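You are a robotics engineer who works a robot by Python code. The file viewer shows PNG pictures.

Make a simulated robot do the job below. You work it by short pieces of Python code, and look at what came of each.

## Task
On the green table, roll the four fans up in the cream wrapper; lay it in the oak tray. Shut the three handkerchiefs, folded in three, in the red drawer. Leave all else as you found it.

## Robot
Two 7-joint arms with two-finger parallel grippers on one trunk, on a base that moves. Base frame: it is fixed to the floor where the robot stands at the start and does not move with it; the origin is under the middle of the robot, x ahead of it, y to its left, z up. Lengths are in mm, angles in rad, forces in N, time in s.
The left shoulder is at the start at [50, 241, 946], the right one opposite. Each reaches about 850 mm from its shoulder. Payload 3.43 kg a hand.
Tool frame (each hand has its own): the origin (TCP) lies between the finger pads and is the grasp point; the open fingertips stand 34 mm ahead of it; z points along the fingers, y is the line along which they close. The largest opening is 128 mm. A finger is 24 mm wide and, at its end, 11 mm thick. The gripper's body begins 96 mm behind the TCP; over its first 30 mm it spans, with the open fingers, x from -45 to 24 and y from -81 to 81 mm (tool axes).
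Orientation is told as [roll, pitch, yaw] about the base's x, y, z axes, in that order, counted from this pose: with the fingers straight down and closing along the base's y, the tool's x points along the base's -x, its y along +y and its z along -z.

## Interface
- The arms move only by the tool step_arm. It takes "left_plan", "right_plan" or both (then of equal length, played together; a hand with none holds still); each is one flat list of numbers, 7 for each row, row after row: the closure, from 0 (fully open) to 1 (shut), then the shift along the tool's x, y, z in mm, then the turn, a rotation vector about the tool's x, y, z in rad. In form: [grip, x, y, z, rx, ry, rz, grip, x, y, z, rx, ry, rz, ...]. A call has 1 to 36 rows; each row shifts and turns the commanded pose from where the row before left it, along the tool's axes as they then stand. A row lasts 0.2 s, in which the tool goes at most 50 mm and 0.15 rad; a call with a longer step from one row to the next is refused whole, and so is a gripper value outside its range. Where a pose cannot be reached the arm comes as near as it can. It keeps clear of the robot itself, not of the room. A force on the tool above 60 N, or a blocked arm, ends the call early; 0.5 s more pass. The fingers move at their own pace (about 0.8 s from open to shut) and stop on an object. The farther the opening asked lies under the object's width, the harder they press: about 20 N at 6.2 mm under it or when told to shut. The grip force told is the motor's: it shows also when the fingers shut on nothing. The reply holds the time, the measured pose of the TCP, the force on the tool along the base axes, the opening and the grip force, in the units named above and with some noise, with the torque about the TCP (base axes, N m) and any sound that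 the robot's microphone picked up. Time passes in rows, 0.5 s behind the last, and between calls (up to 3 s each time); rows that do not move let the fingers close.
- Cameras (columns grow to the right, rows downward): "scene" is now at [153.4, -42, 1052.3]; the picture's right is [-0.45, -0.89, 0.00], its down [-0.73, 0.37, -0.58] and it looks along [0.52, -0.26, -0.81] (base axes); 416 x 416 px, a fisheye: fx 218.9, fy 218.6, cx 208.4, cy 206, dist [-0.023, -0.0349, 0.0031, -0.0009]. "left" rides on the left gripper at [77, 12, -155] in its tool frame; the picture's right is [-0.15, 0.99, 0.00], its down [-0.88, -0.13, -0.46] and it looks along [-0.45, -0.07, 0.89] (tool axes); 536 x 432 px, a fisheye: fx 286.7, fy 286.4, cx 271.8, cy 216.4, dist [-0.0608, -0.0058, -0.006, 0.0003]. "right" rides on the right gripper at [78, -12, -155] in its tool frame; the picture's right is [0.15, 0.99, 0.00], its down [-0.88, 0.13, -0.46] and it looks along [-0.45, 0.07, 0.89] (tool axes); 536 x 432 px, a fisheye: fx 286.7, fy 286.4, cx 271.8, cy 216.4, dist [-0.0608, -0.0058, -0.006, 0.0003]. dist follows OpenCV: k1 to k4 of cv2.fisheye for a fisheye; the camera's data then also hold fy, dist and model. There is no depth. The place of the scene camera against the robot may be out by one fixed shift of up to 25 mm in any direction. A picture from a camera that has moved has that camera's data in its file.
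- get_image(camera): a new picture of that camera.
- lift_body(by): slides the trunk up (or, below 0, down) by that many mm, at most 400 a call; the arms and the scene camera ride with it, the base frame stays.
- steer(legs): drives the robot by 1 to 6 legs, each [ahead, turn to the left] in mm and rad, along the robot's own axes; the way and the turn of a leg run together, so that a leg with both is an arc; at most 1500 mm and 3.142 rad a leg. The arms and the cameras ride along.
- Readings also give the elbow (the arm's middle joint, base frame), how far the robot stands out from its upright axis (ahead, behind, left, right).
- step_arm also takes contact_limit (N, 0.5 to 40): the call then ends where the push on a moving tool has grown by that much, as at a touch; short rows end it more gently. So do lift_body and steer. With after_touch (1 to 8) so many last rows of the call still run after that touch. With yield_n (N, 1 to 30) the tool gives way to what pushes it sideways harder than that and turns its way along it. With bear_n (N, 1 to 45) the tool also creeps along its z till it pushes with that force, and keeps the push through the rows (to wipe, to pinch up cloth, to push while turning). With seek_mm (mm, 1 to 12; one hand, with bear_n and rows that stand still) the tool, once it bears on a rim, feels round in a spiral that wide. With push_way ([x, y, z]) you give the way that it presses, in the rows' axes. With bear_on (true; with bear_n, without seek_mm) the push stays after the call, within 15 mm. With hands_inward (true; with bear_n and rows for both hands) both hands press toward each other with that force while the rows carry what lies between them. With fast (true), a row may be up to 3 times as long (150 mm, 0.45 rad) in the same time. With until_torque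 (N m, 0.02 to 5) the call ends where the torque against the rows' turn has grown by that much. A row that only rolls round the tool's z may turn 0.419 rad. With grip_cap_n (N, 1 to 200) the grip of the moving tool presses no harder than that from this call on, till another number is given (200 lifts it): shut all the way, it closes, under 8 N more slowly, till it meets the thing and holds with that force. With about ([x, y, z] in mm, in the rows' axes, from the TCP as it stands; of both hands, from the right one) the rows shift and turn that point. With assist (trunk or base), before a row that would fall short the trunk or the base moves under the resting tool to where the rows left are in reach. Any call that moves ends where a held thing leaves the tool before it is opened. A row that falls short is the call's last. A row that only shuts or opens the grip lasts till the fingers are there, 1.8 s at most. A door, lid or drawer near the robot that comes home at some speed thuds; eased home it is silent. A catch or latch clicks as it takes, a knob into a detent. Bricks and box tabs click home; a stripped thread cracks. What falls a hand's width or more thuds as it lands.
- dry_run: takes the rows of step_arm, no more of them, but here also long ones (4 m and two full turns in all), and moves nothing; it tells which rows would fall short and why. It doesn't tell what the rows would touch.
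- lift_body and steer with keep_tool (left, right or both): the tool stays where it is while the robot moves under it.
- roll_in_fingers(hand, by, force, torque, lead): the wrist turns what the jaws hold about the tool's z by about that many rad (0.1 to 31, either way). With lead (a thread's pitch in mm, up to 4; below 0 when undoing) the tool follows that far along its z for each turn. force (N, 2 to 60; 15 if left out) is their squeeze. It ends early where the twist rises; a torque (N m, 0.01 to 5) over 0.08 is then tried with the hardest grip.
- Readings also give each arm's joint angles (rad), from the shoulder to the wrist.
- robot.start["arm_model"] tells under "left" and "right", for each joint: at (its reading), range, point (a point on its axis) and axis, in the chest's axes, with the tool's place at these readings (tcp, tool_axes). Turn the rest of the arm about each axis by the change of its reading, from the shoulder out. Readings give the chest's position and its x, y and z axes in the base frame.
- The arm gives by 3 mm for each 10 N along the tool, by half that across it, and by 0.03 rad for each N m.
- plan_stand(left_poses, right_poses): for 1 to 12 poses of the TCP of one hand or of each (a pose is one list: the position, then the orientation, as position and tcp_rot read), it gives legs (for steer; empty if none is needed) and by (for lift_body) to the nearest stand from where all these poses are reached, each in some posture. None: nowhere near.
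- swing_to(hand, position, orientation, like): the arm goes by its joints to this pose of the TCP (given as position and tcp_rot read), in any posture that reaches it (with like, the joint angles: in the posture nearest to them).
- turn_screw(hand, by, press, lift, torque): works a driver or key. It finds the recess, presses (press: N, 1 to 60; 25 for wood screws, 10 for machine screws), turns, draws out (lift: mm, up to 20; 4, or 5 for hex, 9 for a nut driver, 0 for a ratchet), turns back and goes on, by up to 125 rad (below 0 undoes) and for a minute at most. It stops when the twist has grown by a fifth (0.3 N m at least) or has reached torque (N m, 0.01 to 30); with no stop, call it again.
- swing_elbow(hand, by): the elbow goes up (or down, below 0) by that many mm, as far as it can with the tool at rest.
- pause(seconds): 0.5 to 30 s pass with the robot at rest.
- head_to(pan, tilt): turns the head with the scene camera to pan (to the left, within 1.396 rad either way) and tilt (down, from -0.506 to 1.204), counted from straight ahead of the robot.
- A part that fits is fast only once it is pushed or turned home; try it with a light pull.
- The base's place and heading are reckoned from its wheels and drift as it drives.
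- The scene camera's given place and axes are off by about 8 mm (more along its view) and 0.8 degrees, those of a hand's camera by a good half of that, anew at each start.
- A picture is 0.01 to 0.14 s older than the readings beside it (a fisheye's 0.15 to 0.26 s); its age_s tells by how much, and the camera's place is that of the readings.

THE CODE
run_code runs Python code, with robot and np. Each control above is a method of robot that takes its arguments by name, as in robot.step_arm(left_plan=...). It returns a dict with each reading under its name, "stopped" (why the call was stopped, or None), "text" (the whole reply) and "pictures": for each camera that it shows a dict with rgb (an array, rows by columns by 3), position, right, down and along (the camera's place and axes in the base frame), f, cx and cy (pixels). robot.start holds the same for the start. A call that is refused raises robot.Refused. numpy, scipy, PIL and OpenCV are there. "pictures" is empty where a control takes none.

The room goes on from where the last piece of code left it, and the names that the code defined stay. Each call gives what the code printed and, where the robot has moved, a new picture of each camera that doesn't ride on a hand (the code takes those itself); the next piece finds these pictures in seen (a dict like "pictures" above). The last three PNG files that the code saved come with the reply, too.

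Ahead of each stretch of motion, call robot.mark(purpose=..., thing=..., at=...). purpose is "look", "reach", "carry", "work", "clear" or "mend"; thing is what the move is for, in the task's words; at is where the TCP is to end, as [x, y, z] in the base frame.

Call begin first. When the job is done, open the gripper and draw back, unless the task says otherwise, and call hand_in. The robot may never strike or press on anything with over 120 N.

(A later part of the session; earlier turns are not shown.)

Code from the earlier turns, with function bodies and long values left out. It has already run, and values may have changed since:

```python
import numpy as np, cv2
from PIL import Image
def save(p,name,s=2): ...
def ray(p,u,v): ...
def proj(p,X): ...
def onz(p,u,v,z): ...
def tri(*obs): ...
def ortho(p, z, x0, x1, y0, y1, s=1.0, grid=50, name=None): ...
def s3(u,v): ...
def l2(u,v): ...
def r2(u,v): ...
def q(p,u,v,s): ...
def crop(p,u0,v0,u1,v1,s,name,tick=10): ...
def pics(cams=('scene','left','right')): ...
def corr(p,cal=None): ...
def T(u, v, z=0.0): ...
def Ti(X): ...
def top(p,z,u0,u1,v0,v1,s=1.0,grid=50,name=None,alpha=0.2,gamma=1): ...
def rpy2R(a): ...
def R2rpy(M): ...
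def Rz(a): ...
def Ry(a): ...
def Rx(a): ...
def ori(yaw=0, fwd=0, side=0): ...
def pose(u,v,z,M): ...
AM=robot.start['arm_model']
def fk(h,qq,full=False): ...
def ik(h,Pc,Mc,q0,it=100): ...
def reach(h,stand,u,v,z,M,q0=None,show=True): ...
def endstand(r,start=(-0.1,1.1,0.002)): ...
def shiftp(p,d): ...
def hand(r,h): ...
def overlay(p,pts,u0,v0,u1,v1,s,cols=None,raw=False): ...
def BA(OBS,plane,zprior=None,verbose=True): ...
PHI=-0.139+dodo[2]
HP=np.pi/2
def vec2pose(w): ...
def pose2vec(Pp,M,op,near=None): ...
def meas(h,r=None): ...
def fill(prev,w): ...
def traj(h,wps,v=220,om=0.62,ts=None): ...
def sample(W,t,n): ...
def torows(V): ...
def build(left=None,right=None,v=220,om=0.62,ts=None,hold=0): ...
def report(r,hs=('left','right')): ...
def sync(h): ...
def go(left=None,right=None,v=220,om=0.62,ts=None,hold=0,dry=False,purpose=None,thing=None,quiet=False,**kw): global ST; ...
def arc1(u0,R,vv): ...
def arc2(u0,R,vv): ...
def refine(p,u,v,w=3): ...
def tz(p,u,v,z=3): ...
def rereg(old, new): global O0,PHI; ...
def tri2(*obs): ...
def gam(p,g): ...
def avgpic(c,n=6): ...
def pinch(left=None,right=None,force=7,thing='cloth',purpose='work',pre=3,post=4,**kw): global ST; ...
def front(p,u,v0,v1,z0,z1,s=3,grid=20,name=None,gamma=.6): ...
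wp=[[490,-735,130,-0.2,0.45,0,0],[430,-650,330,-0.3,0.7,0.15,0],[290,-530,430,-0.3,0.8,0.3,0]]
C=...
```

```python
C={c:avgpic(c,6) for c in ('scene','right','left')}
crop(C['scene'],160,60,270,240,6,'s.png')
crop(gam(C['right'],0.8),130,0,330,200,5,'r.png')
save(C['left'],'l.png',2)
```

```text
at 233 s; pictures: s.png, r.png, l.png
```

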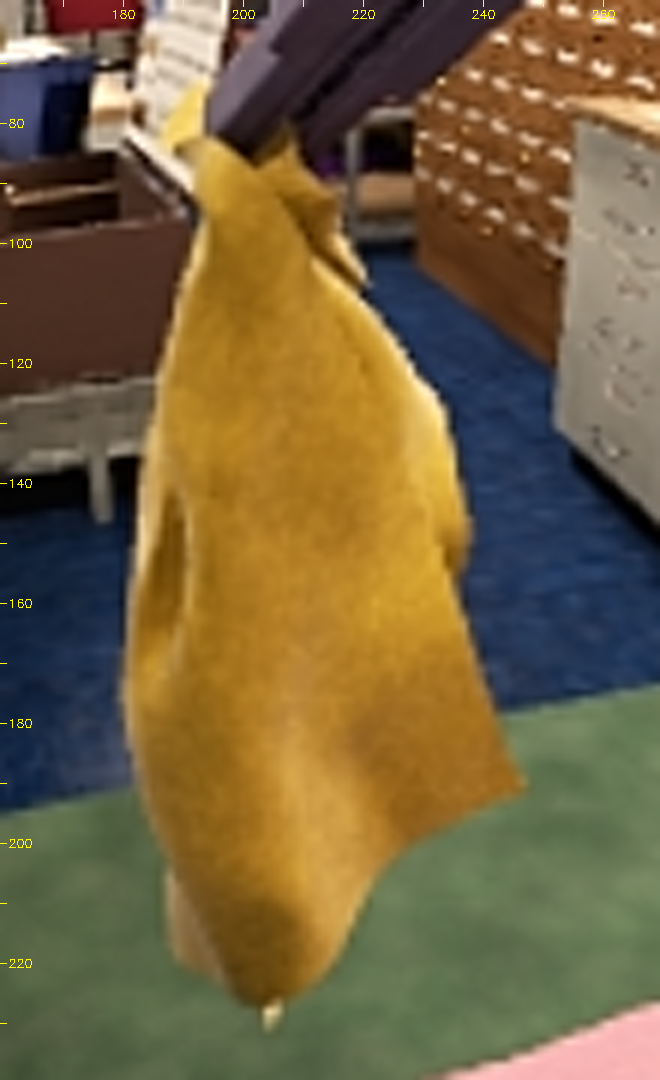

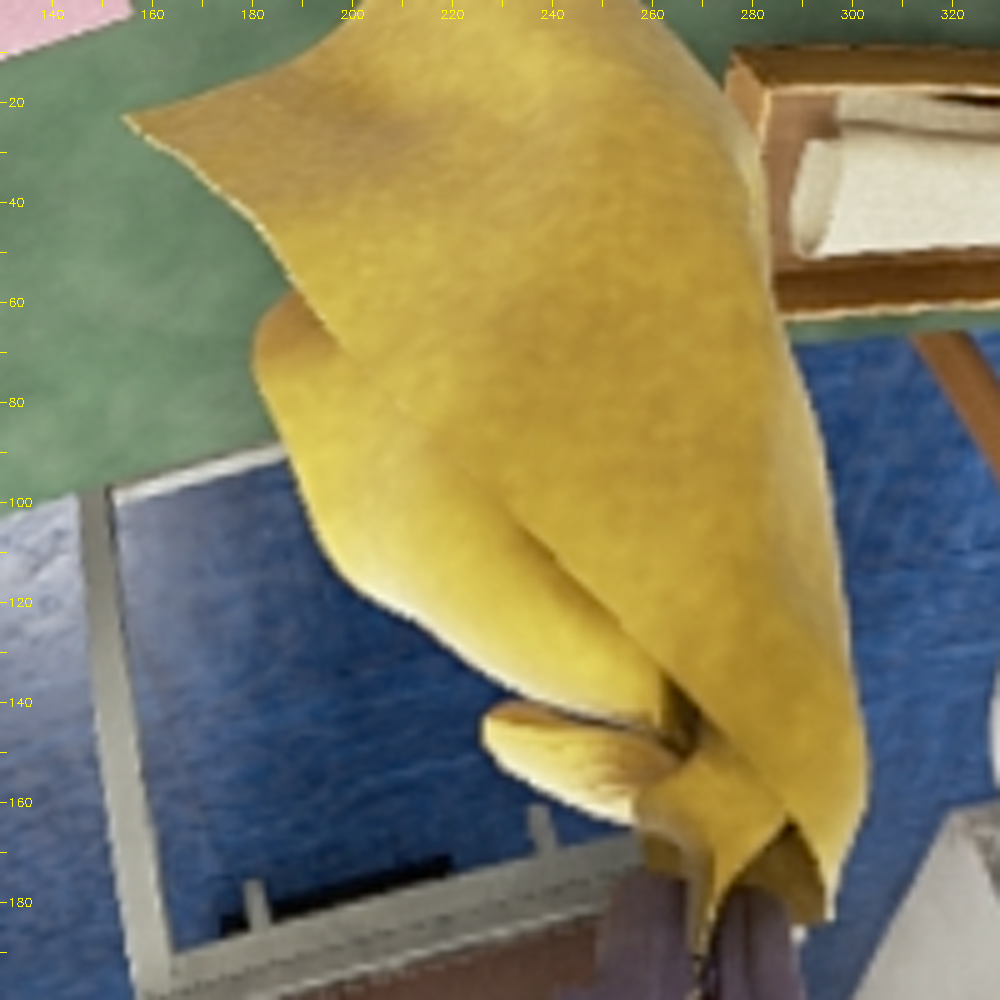

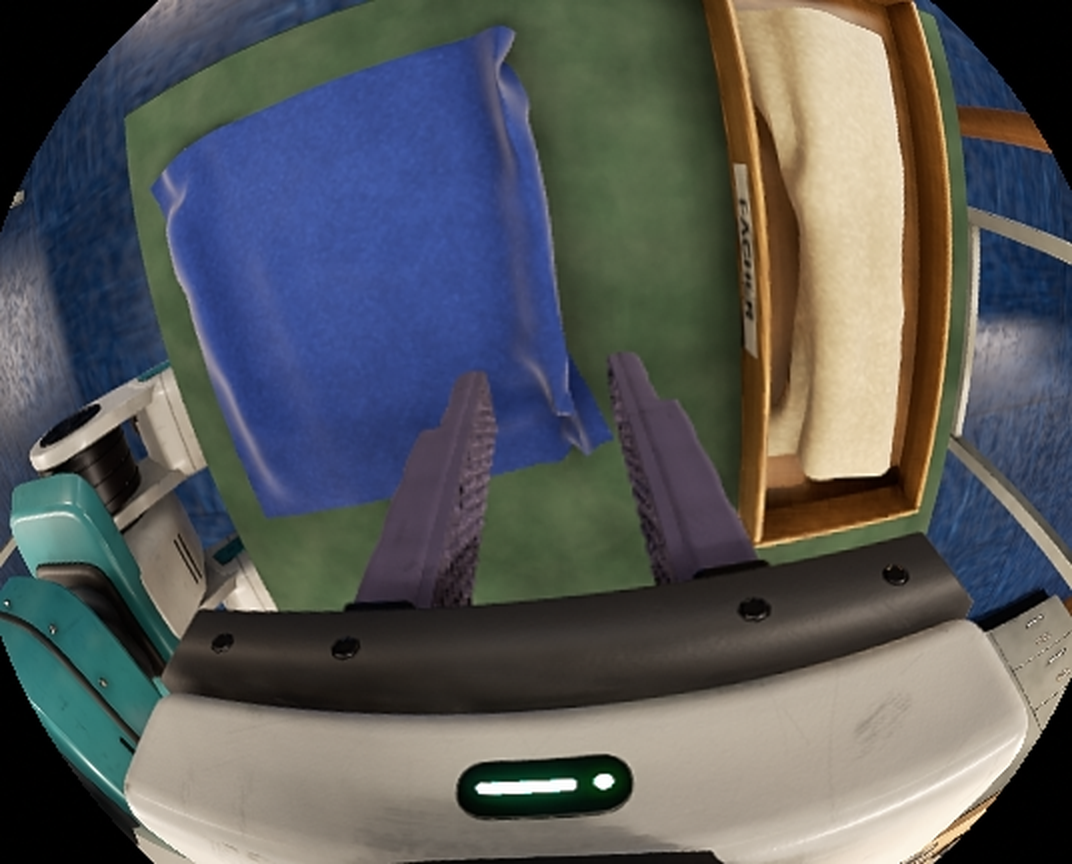

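```python
print(tri2((C['right'],154.5,22.5),(C['scene'],247,190.5)))
print(tri2((C['right'],181,70),(C['scene'],237.5,150)))
print(tri2((C['right'],226,146),(C['scene'],221,107)))
for a in [(195,8),(200,3),(185,13)]:
    for b in [(226,200),(230,198),(234,196),(222,205)]:
        X,e=tri2((C['right'],*a),(C['scene'],*b))
        if e[0]<2.5: print(a,b,X,e)
for a in [(180,42),(190,58),(200,70)]:
    for b in [(243,180),(240,172),(237,165),(234,157),(232,148)]:
        X,e=tri2((C['right'],*a),(C['scene'],*b))
        if e[0]<2.5: print(a,b,X,e)
print(Ti(np.array(C['scene']['position'])),Ti(np.array(C['right']['position'])))
```

```text
(array([ 233. , -589.7,  255.3]), [0.6, 0.6])
(array([ 245.5, -572.1,  328.3]), [0.6, 0.6])
(array([ 269.7, -552.6,  391.8]), [2.1, 2.1])
(195, 8) (226, 200) [ 230.3 -550.9  247.2] [1.5, 1.5]
(195, 8) (222, 205) [ 241.3 -548.7  226.4] [1.2, 1.2]
(200, 3) (226, 200) [ 220.6 -546.9  256.6] [1.4, 1.4]
(200, 3) (222, 205) [ 230.2 -544.5  237.4] [1.1, 1.1]
(185, 13) (226, 200) [ 244.  -558.4  231.7] [0.6, 0.6]
(185, 13) (230, 198) [ 235.9 -560.3  244.1] [1.2, 1.2]
(185, 13) (222, 205) [ 256.8 -556.8  208.2] [1.1, 1.1]
(180, 42) (237, 165) [ 231.5 -568.3  309.5] [1.2, 1.2]
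(190, 58) (234, 157) [ 240.4 -564.2  320.8] [1.3, 1.3]
(200, 70) (232, 148) [ 240.6 -559.5  337.4] [2.3, 2.3]
[ -36.09028859 -455.94854619  497.47602711] [ 101.91032814 -574.89676929  500.57602711]
at 233 s; pictures: none, as the robot has not moved
```

```python
def angs(d,y,near=0):
    """finger direction d, closing axis y (table frame) -> yaw,fwd,side with yaw nearest to 'near' (either sign of y)"""
    d=np.array(d,float); d/=np.linalg.norm(d); y=np.array(y,float); y-=d*(y@d); y/=np.linalg.norm(y)
    side=np.arcsin(d[1]); fwd=np.arctan2(d[0],-d[2])
    yl=(Ry(-fwd)@Rx(side)).T@y
    yaw=np.arctan2(-yl[0],yl[1]); yaw+=np.pi*np.round((near-yaw)/np.pi)
    return [float(yaw),float(fwd),float(side)]
def azel(az,el): 
    a,e=np.radians([az,el]); return np.array([np.cos(a)*np.cos(e),np.sin(a)*np.cos(e),np.sin(e)])
print(robot.start['arm_model']['left'].keys() if hasattr(robot.start['arm_model']['left'],'keys') else '')
print(AM['left'].get('range'),AM['right'].get('range'))
aL=angs(azel(-65,-20),azel(25,0),4.7); print(aL, Rz(-PHI)@ori(*aL))
L=[[268,-340,240,*aL,60]]
for fw,sd in((0.5,0.2),(0.3,0.15),(0.15,0.1)):
    R=[[300,-560,420,-3.0,fw,sd,0]]
    print(fw,go(left=L,right=R,dry=True))
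```

```text
dict_keys(['at', 'range', 'point', 'axis', 'slides', 'tcp', 'tool_axes'])
[[-1.15192, 2.96706], [-0.40143, 2.56563], [-2.56563, 2.56563], [0.03491, 2.51327], [-2.86234, 2.86234], [-2.00713, 2.00713], [-3.00197, 3.00197]] [[-1.15192, 2.96706], [-0.40143, 2.56563], [-2.56563, 2.56563], [0.03491, 2.51327], [-2.86234, 2.86234], [-2.00713, 2.00713], [-3.00197, 3.00197]]
[5.650351139451357, 0.8598204442948286, -1.0191268870757135] [[-0.14454396  0.90630779  0.39713126]
 [ 0.30997552  0.42261826 -0.85165074]
 [-0.93969262  0.         -0.34202014]]
25 rows; every row is in reach
0.5 True
26 rows; every row is in reach
0.3 True
26 rows; every row is in reach
0.15 True
at 233 s; pictures: scene
```

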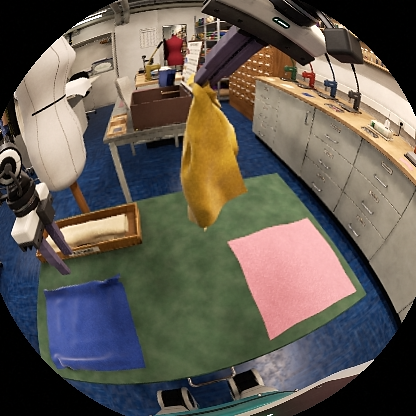

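```python
go(left=[[266,-335,235,*aL,60]],right=[[300,-560,420,-3.0,0.2,0.1,0]],om=0.72,hold=3,purpose='reach',thing='yellow handkerchief')
```

```text
t 239.3 stopped: None
  left tip [ 265.4 -333.9  234.1] ang [ 5.644  0.849 -1.024] w 58.5 gf 0.1 F [-2.5, -0.7, 2.1] q [ 1.5   1.26 -1.64  2.12 -0.83  0.37  2.24] err [-0.6  1.1 -0.9]
  right tip [ 298.8 -560.4  416.6] ang [-2.997  0.199  0.1  ] w 2.0 gf 20.1 F [0.4, 0.8, 0.1] q [ 2.35  0.46 -1.79  1.27 -1.02  1.7   0.67] err [-1.2 -0.4 -3.4]
at 239 s; pictures: scene
```

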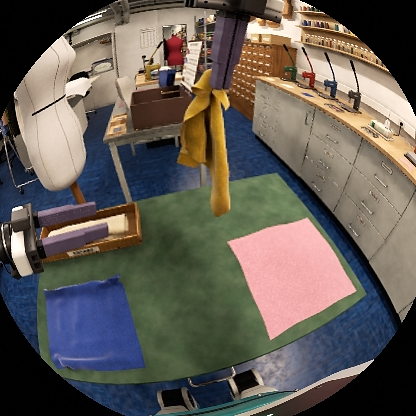

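```python
C={c:avgpic(c,6) for c in ('scene','right','left')}
crop(C['scene'],120,60,280,250,5,'s.png')
save(gam(C['right'],0.8),'r.png',2)
save(C['left'],'l.png',2)
```

```text
at 240 s; pictures: s.png, r.png, l.png
```

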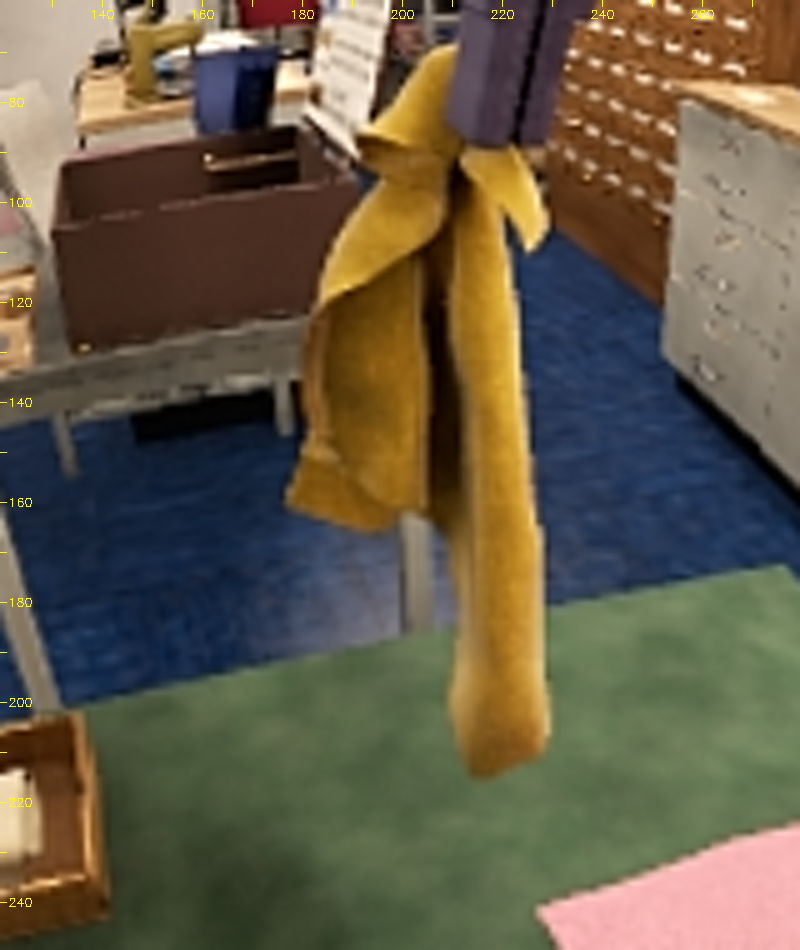

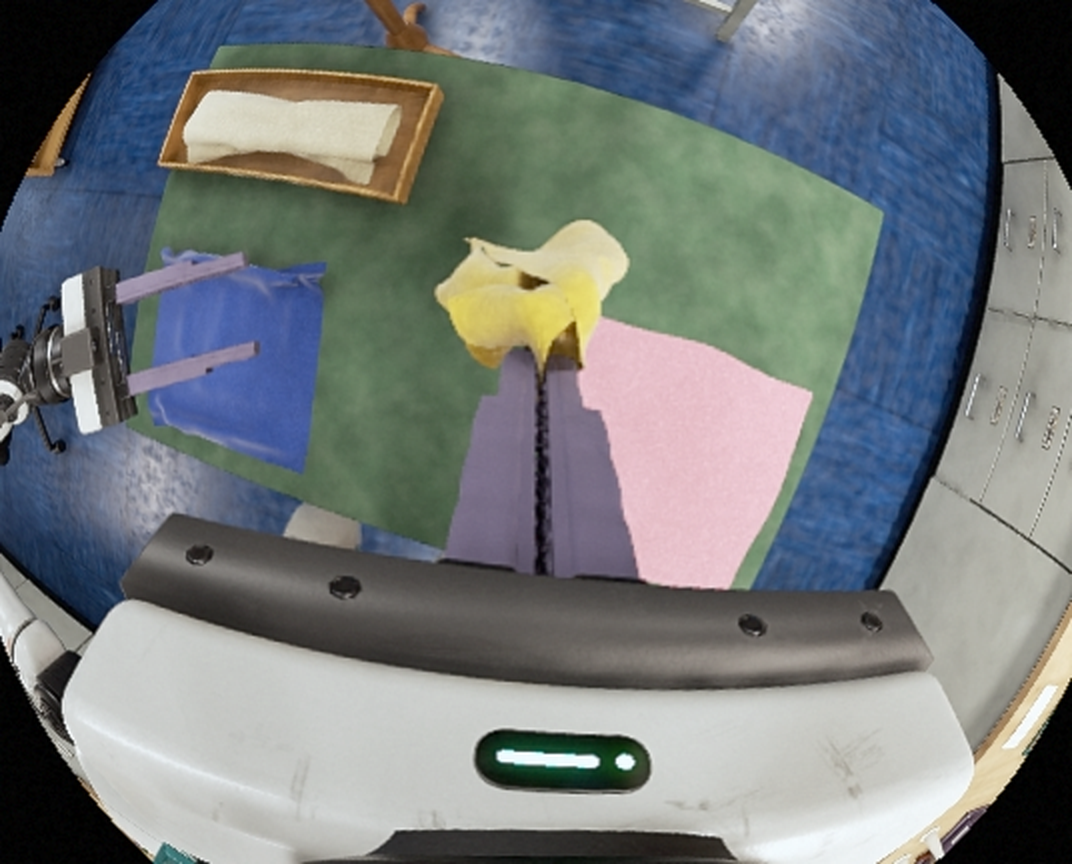

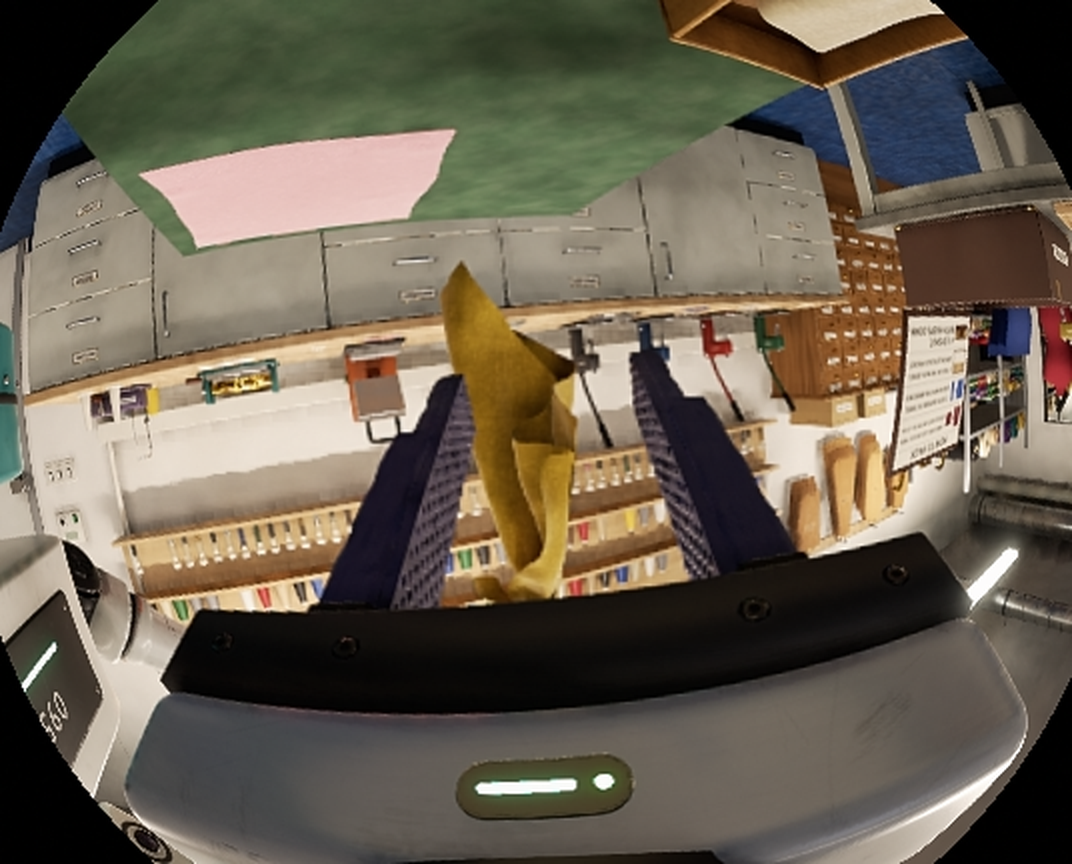

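```python
C={c:avgpic(c,8) for c in ('scene','right','left')}
def rot180(name):
    im=Image.open(name); im.rotate(180).save(name)
crop(gam(C['left'],0.65),205,120,305,310,6,'l.png')
crop(gam(C['right'],1.6),205,100,325,195,9,'r.png')
crop(gam(C['scene'],0.8),165,65,240,225,7,'s.png')
print(tri2((C['scene'],176.5,160.5),(C['right'],233.5,118.5)))
print(tri2((C['scene'],216,214.5),(C['left'],230.5,130)))
for b in [(287,181),(287,225),(275,200),(256,220),(273,222)]:
    print(b,tri2((C['scene'],176.5,160.5),(C['left'],*b)))
```

```text
(array([ 346.7, -492.4,  264. ]), [0.1, 0.1])
(array([ 301. , -559.8,  137.5]), [1.0, 1.0])
(287, 181) (array([ 363.5, -498.9,  237. ]), [14.8, 14.8])
(287, 225) (array([ 337. , -488.6,  277.1]), [6.6, 6.6])
(275, 200) (array([ 338.3, -495. ,  256.9]), [10.8, 10.8])
(256, 220) (array([ 306.5, -491.2,  277.6]), [9.7, 9.7])
(273, 222) (array([ 323.7, -490.3,  276.7]), [1.2, 1.2])
at 240 s; pictures: l.png, r.png, s.png
```

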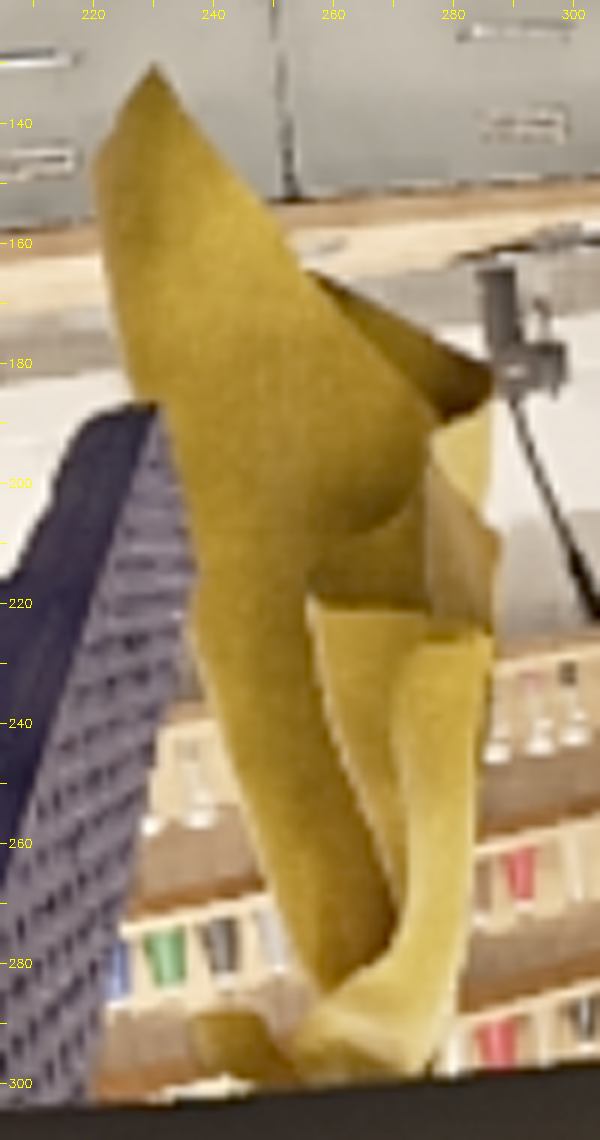

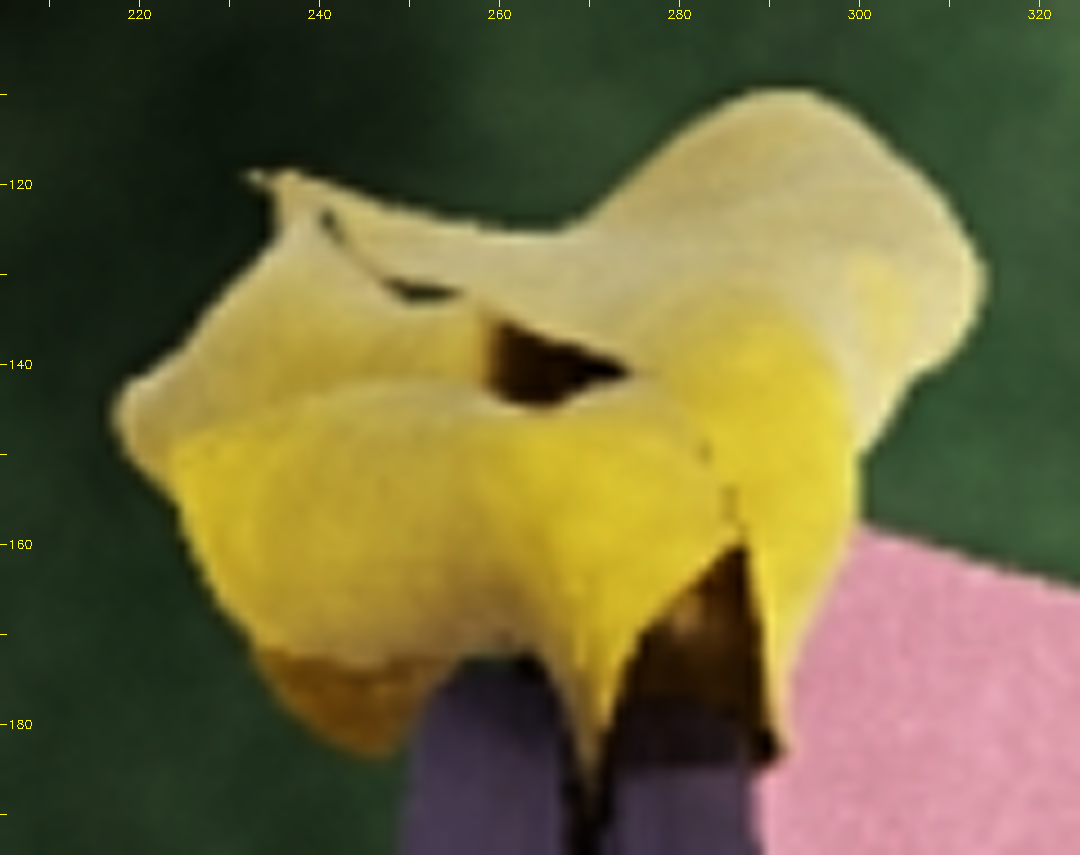

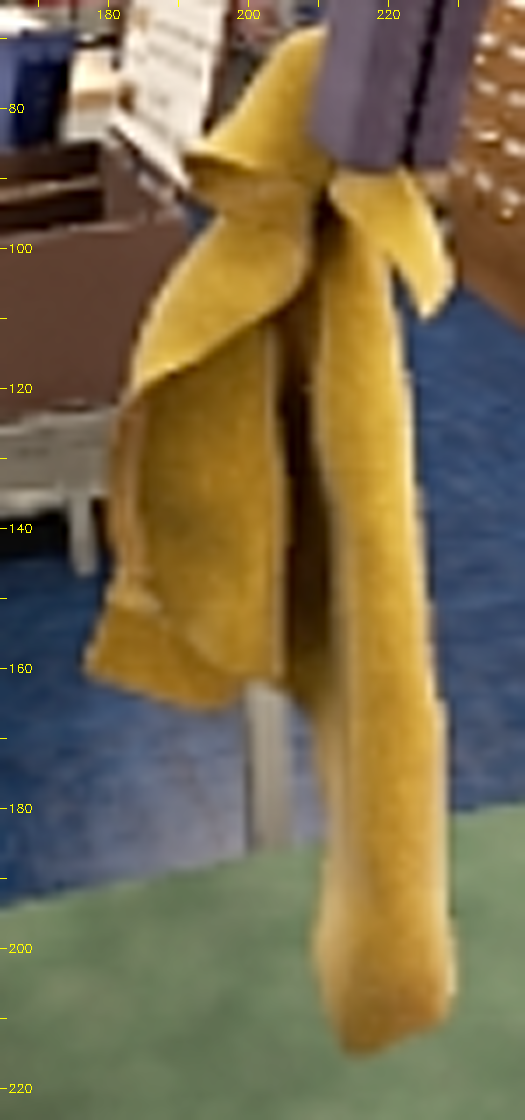

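```python
print('Ca in left',proj(C['left'],T(346.7,-492.4,264)))
print('Ca',tri2((C['scene'],176.5,160.5),(C['right'],233.5,118.5),(C['left'],288,208)))
print('Cb',tri2((C['scene'],182,149),(C['left'],287,225)))
print('Cb hem',tri2((C['scene'],197,160),(C['left'],272,222)))
print('Cb hem',tri2((C['scene'],204,161.5),(C['left'],257,220)))
print('Ca hem',tri2((C['scene'],196,166),(C['left'],276,195)))
print('Ca hem',tri2((C['scene'],196,166),(C['right'],262,124)))
print('Ca hem',tri2((C['left'],276,195),(C['right'],262,124)))
for z in (230,250,264,280): print(z,[tz(C['right'],*a,z).round(0) for a in[(233.5,118.5),(250,123),(268,125),(290,109),(313,130)]])
```

```text
Ca in left [287.19167819 208.43829622]
Ca (array([ 347.5, -492.3,  262.1]), [1.3, 0.8, 1.1])
Cb (array([ 349.2, -505.6,  285.7]), [0.1, 0.1])
Cb hem (array([ 330.6, -526.3,  275. ]), [7.1, 7.1])
Cb hem (array([ 315.5, -538.1,  273.7]), [2.6, 2.6])
Ca hem (array([ 348. , -530.6,  242.9]), [0.6, 0.6])
Ca hem (array([ 350.1, -529. ,  241.4]), [2.2, 2.2])
Ca hem (array([ 349.1, -527.7,  243.4]), [1.7, 1.7])
230 [array([ 348., -486.,  230.]), array([ 348., -510.,  230.]), array([ 352., -534.,  230.]), array([ 383., -556.,  230.]), array([ 365., -594.,  230.])]
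250 [array([ 347., -490.,  250.]), array([ 347., -512.,  250.]), array([ 351., -535.,  250.]), array([ 380., -556.,  250.]), array([ 363., -592.,  250.])]
264 [array([ 347., -492.,  264.]), array([ 347., -514.,  264.]), array([ 351., -536.,  264.]), array([ 379., -556.,  264.]), array([ 362., -591.,  264.])]
280 [array([ 346., -495.,  280.]), array([ 346., -516.,  280.]), array([ 350., -537.,  280.]), array([ 377., -556.,  280.]), array([ 361., -589.,  280.])]
at 240 s; pictures: none, as the robot has not moved
```

```python
aL=angs(azel(-82,-12),azel(8,0),5.2); print(aL)
d=azel(-82,-12); G=np.array([350.5,-523,256.5])
P1=G-d*58
if go(left=[[*P1,*aL,40],[*G,*aL,40]],dry=True):
    go(left=[[*P1,*aL,40]],v=160,purpose='reach',thing='yellow handkerchief')
    C={c:avgpic(c,6) for c in ('scene','right','left')}
    crop(gam(C['left'],0.65),190,100,350,300,5,'l.png')
    crop(gam(C['right'],1.3),150,80,325,195,6,'r.png')
    crop(gam(C['scene'],0.8),130,100,240,225,7,'s.png')
```

```text
[5.3068006641371035, 0.579712740223534, -1.3196506283130558]
6 rows; every row is in reach
t 241.7 stopped: None
  left tip [ 340.9 -466.1  267.9] ang [ 5.312  0.586 -1.317] w 39.4 gf 0.1 F [-1.8, -2.2, 2.2] q [ 1.35  0.69 -1.39  1.53 -0.57  0.66  1.91] err [-1.7  0.8 -0.7]
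at 242 s; pictures: scene, l.png, r.png, s.png
```

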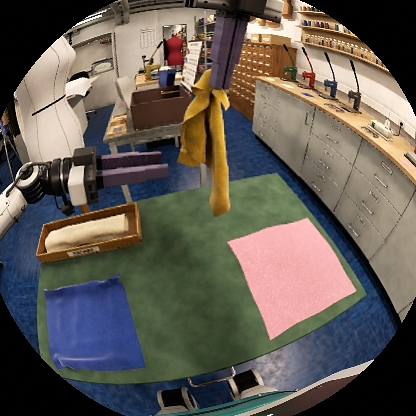

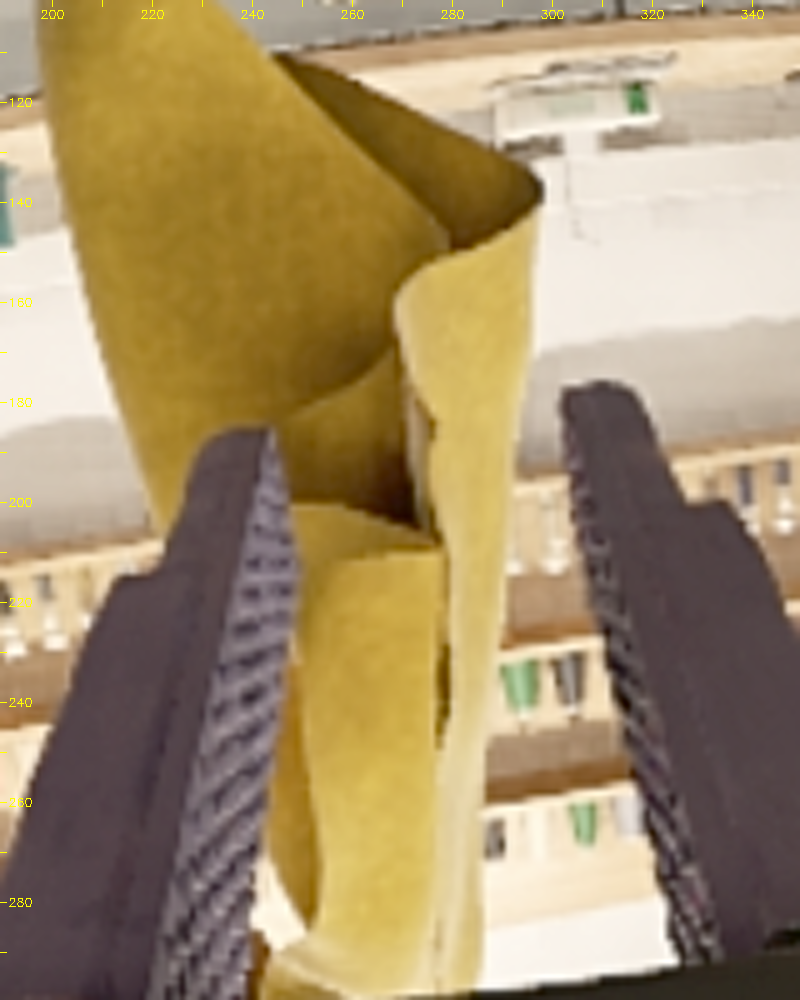

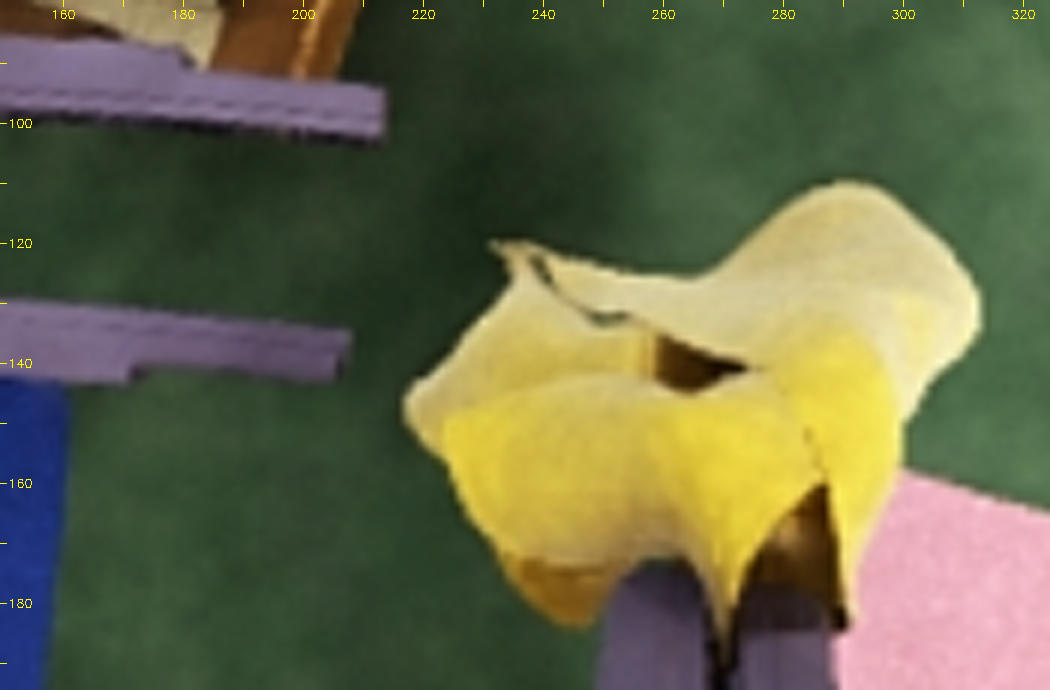

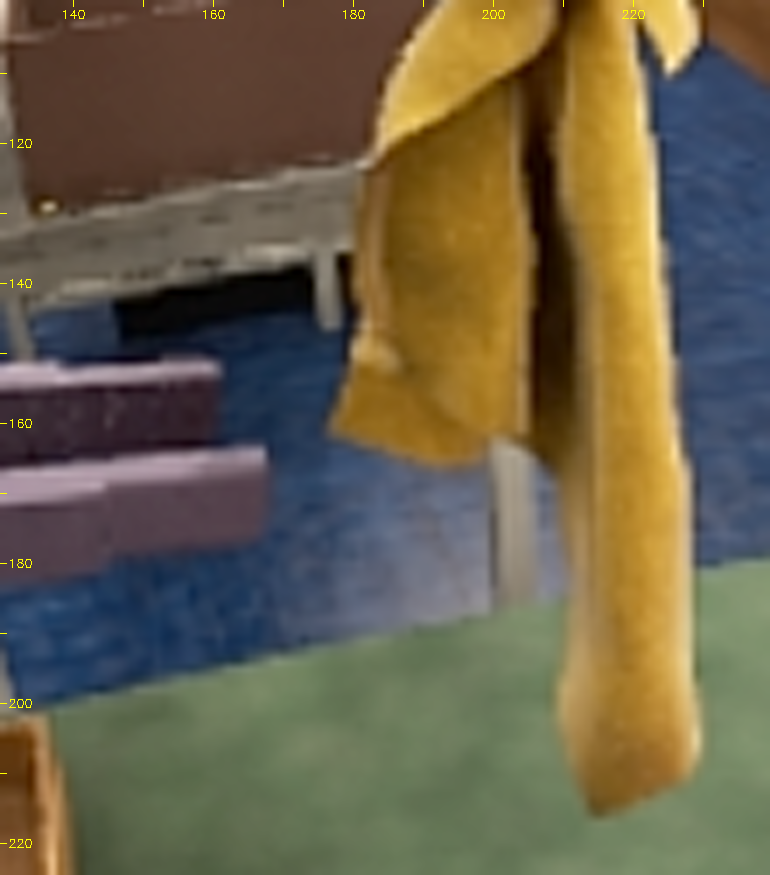

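```python
go(left=[[351,-523,256,*aL,40]],v=110,purpose='reach',thing='yellow handkerchief',quiet=True)
go(left=[[None]*6+[0]],ts=[0.2],hold=3,purpose='work',thing='yellow handkerchief')
C={c:avgpic(c,6) for c in ('scene','right','left')}
crop(gam(C['left'],0.65),190,100,350,300,5,'l.png')
crop(gam(C['right'],1.3),150,80,325,195,6,'r.png')
crop(gam(C['scene'],0.8),130,100,240,225,7,'s.png')
```

```text
t 244.1 stopped: None
  left tip [ 349.7 -521.8  254.7] ang [ 5.306  0.579 -1.318] w 1.7 gf 20.1 F [-3.7, -1.7, 1.8] q [ 1.35  0.54 -1.42  1.44 -0.6   0.58  1.92] err [-1.3  1.2 -1.3]
at 244 s; pictures: scene, l.png, r.png, s.png
```

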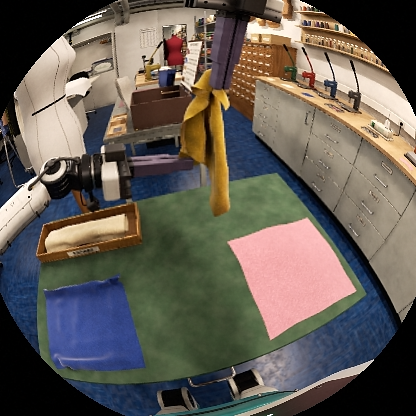

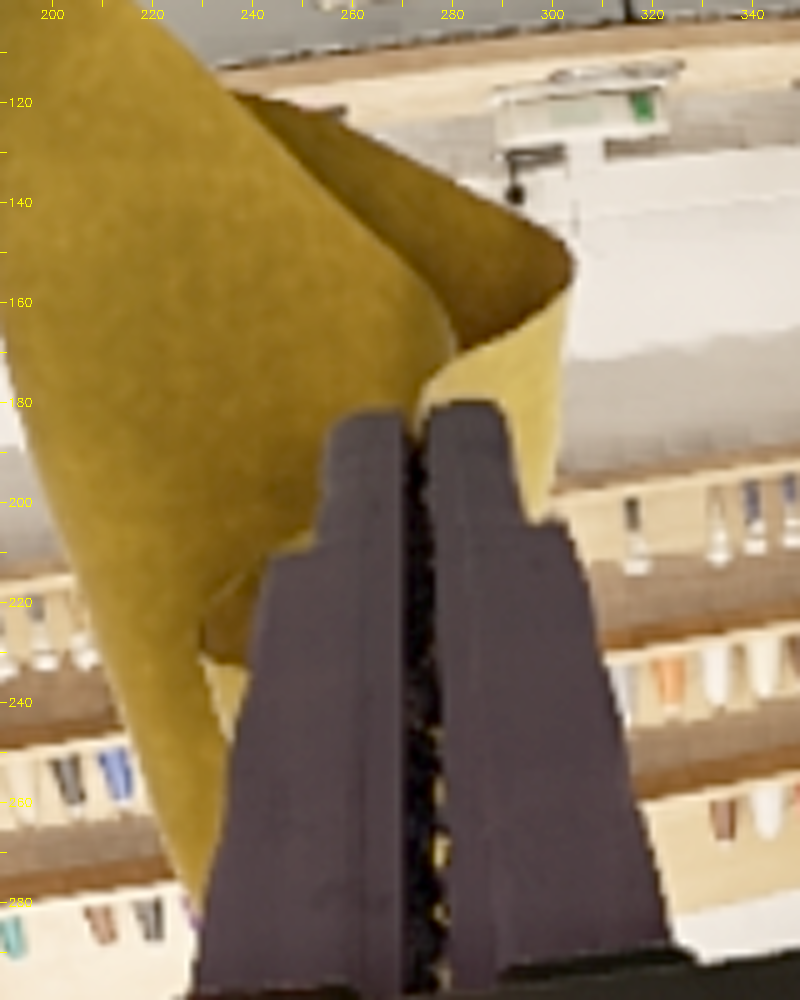

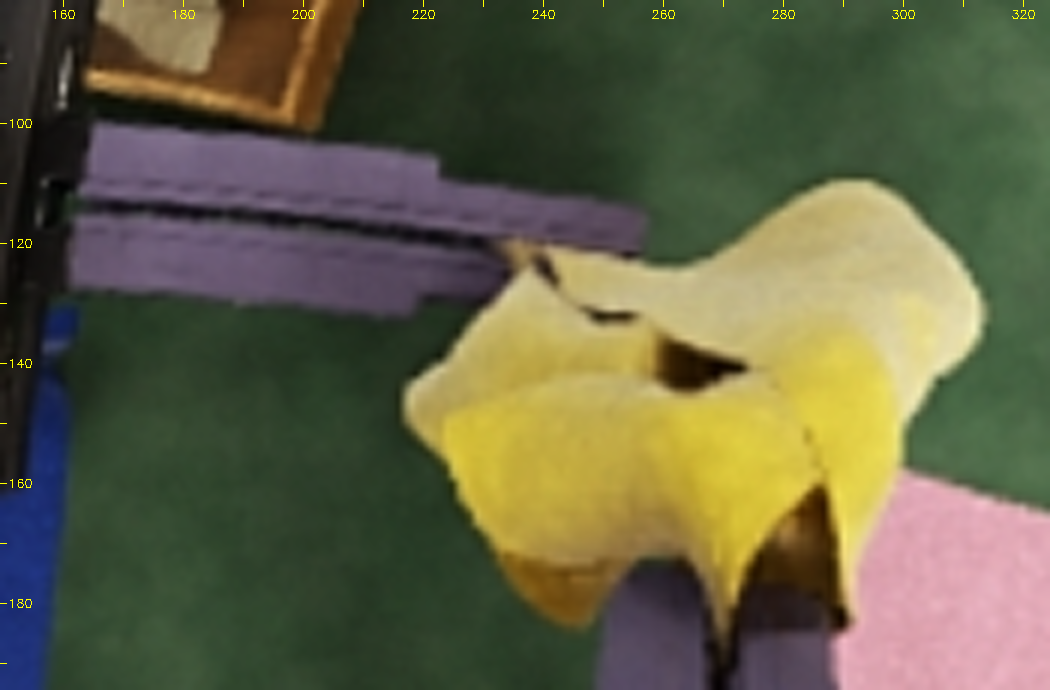

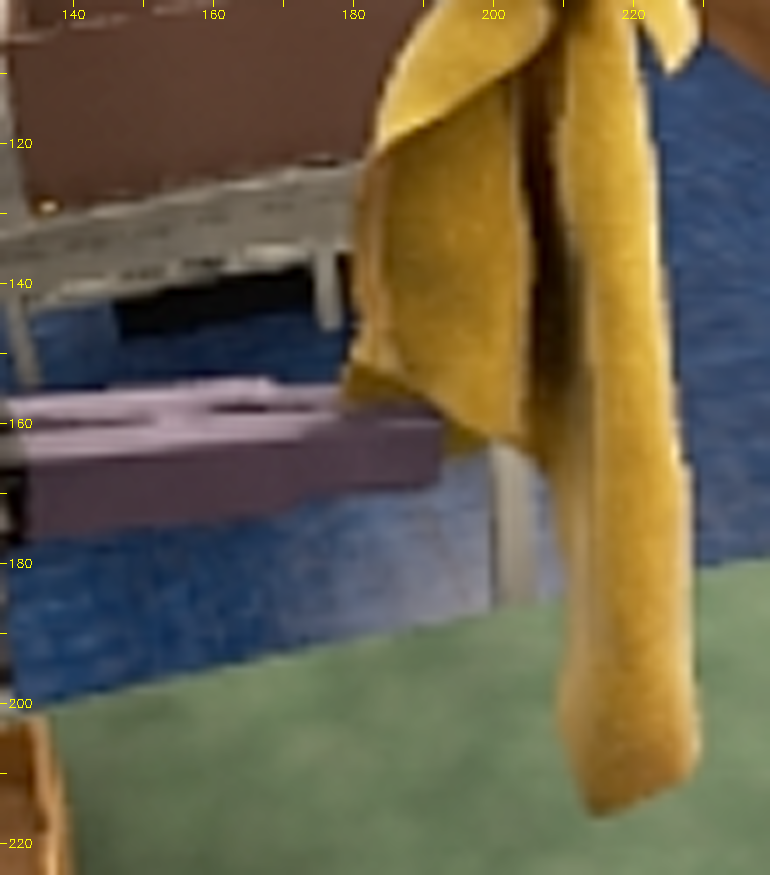

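```python
L=[[325,-440,300,5.0,0.35,-1.1,0],[290,-385,410,3*HP,0.15,-0.75,0]]
R=[[297,-565,412,-2.3,0.2,0.15,0],[290,-565,400,-HP,0.15,0.25,0]]
if go(left=L,right=R,dry=True):
    go(left=L,right=R,v=160,om=0.7,hold=3,purpose='work',thing='yellow handkerchief')
```

```text
12 rows; every row is in reach
t 247.2 stopped: None
  left tip [ 288.5 -383.8  408.8] ang [ 4.713  0.145 -0.753] w 1.7 gf 20.3 F [-1.2, -1.0, 2.0] q [ 2.12  0.67 -1.64  1.45 -0.74  1.25  2.34] err [-1.5  1.2 -1.2]
  right tip [ 289.  -565.1  396.6] ang [-1.571  0.152  0.247] w 2.0 gf 19.9 F [1.2, -0.5, 1.6] q [ 2.19  0.61 -1.59  1.36 -1.07  1.71 -0.72] err [-1.  -0.1 -3.4]
at 247 s; pictures: scene
```

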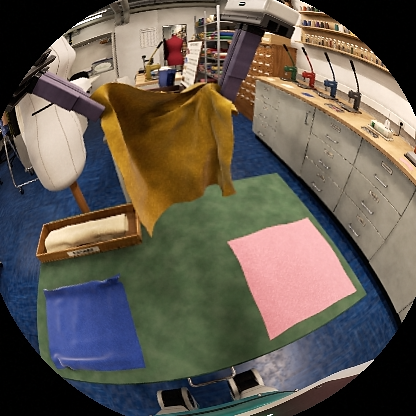

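```python
C={c:avgpic(c,6) for c in ('scene','right','left')}
save(gam(C['left'],0.8),'l.png',2)
save(gam(C['right'],1.0),'r.png',2)
crop(gam(C['scene'],0.8),90,50,290,260,5,'s.png')
```

```text
at 250 s; pictures: l.png, r.png, s.png
```

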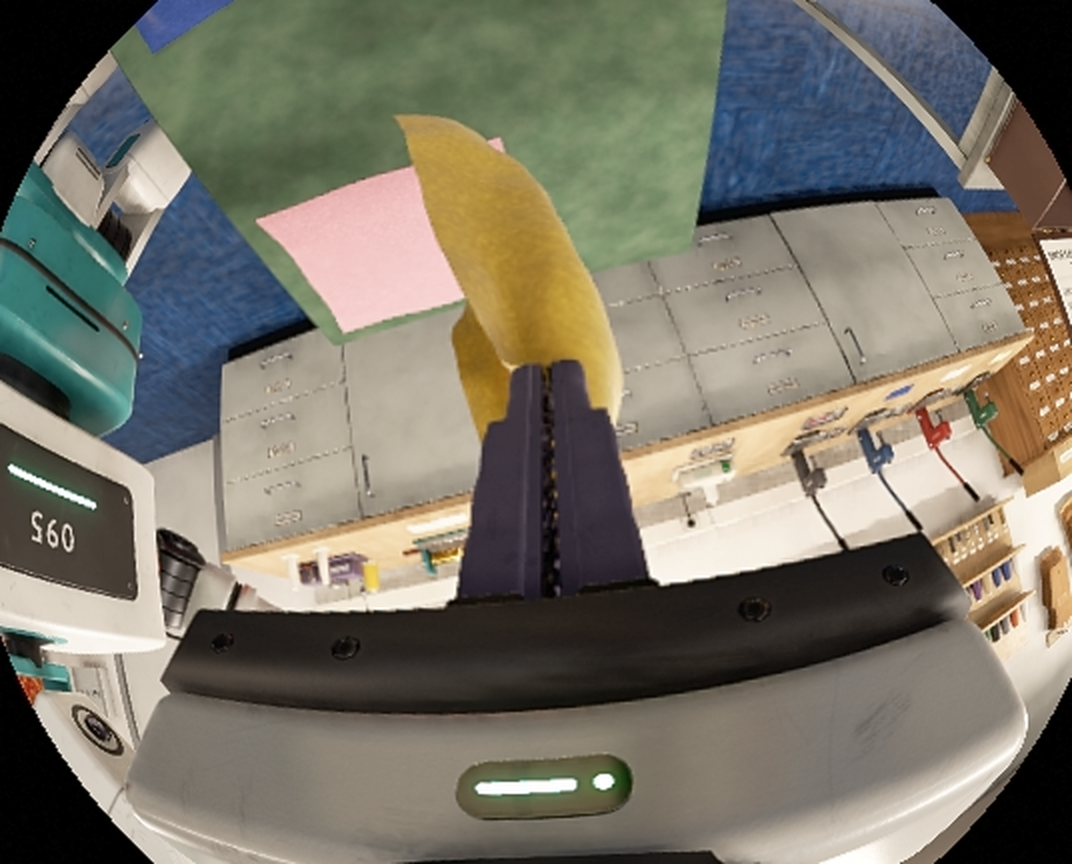

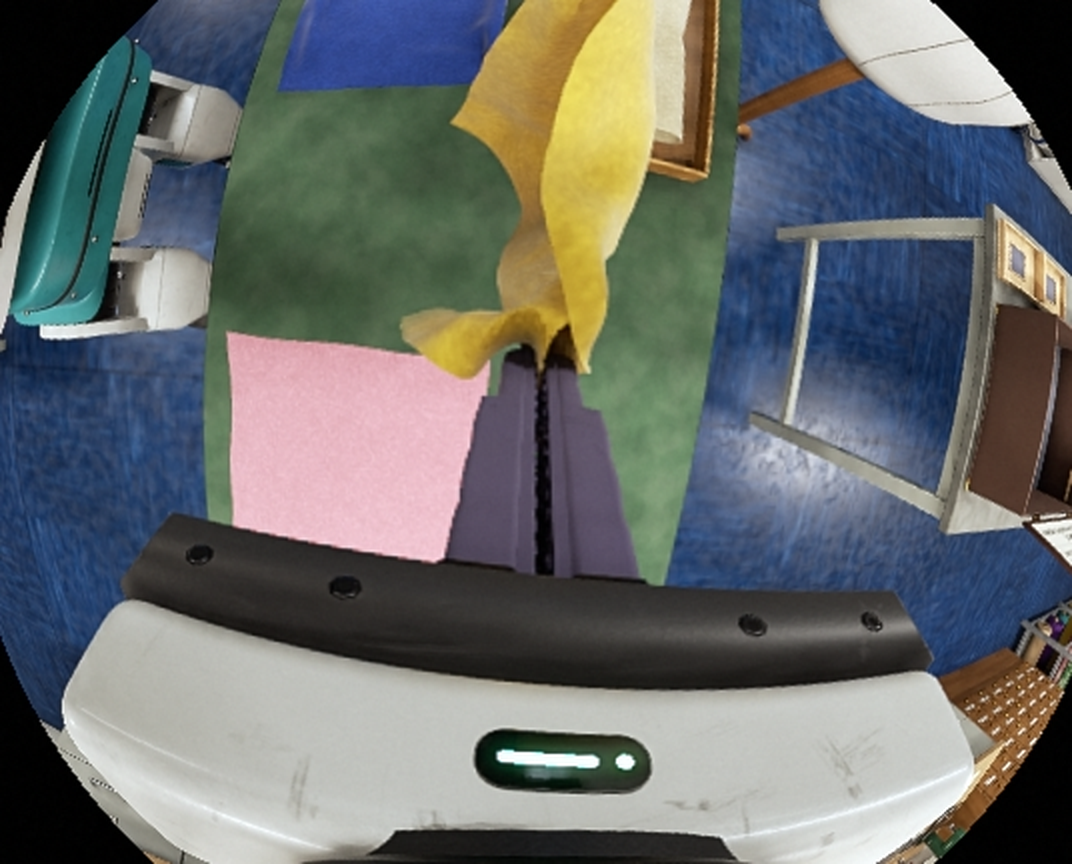

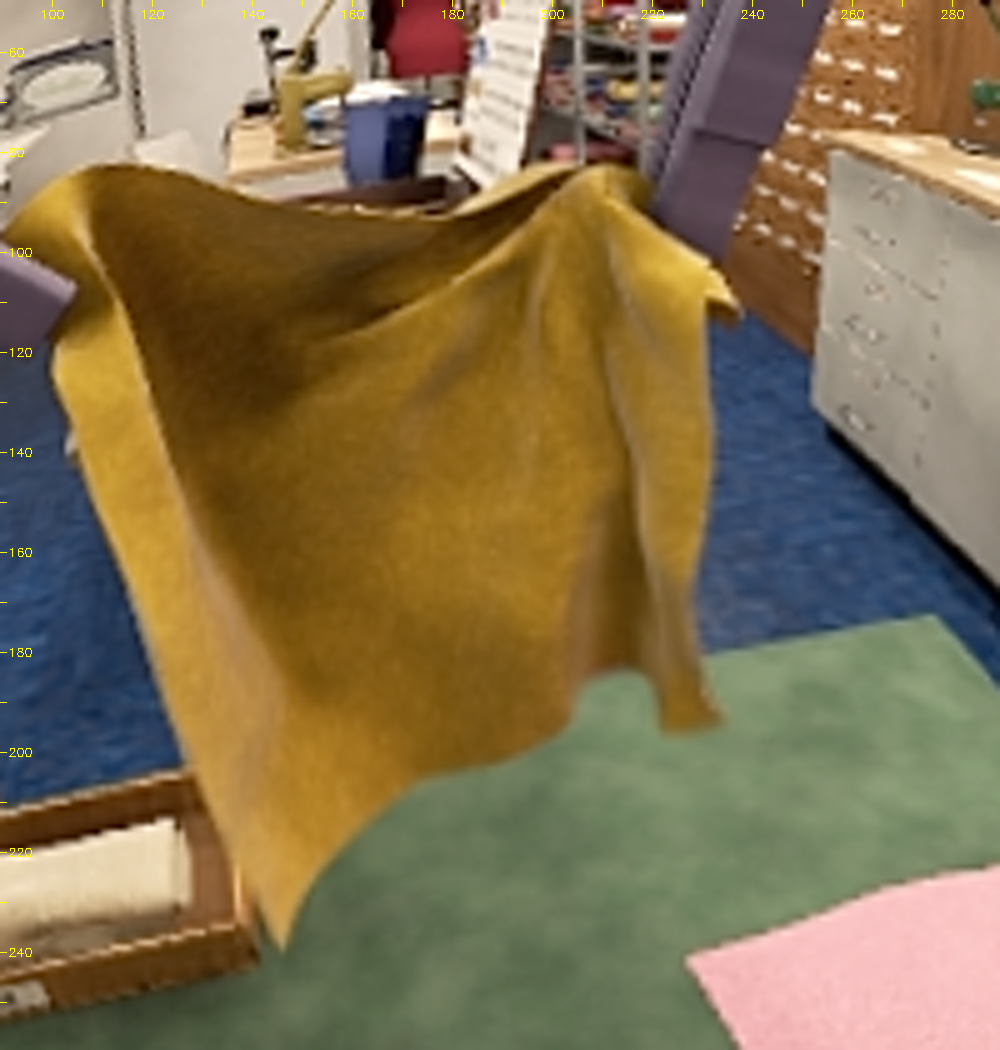

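```python
L=[[290,-392,418,3*HP,0.15,-0.5,0],[290,-395,425,3*HP,0.15,-0.3,0]]
R=[[290,-545,325,-HP,0.15,0.7,0],[290,-492,272,-HP,0.15,1.1,0]]
if go(left=L,right=R,dry=True):
    go(left=L,right=R,v=150,om=0.6,purpose='work',thing='yellow handkerchief')
    go(right=[[None]*6+[36]],ts=[0.2],hold=1,purpose='clear',thing='yellow handkerchief',quiet=True)
    go(right=[[280,-585,262,-HP,0.15,1.2,44]],v=140,hold=3,purpose='clear',thing='yellow handkerchief')
```

```text
7 rows; every row is in reach
t 252.0 stopped: None
  left tip [ 289.4 -393.3  423.9] ang [ 4.715  0.155 -0.3  ] w 1.7 gf 20.4 F [-2.6, -0.3, 2.0] q [ 2.31  0.31 -1.75  1.17 -0.86  1.57  2.45] err [-0.6  1.7 -1.1]
  right tip [ 288.8 -491.7  268.3] ang [-1.567  0.148  1.099] w 2.0 gf 20.0 F [-0.1, 1.1, 1.9] q [ 1.51  0.99 -1.43  1.69 -0.7   0.94 -1.23] err [-1.2  0.3 -3.7]
t 254.6 stopped: None
  right tip [ 279.3 -585.3  258.4] ang [-1.566  0.142  1.201] w 42.8 gf 0.0 F [0.2, 2.7, 2.3] q [ 1.35  1.16 -1.33  1.58 -0.51  1.15 -1.5 ] err [-0.7 -0.3 -3.6]
at 255 s; pictures: scene
```

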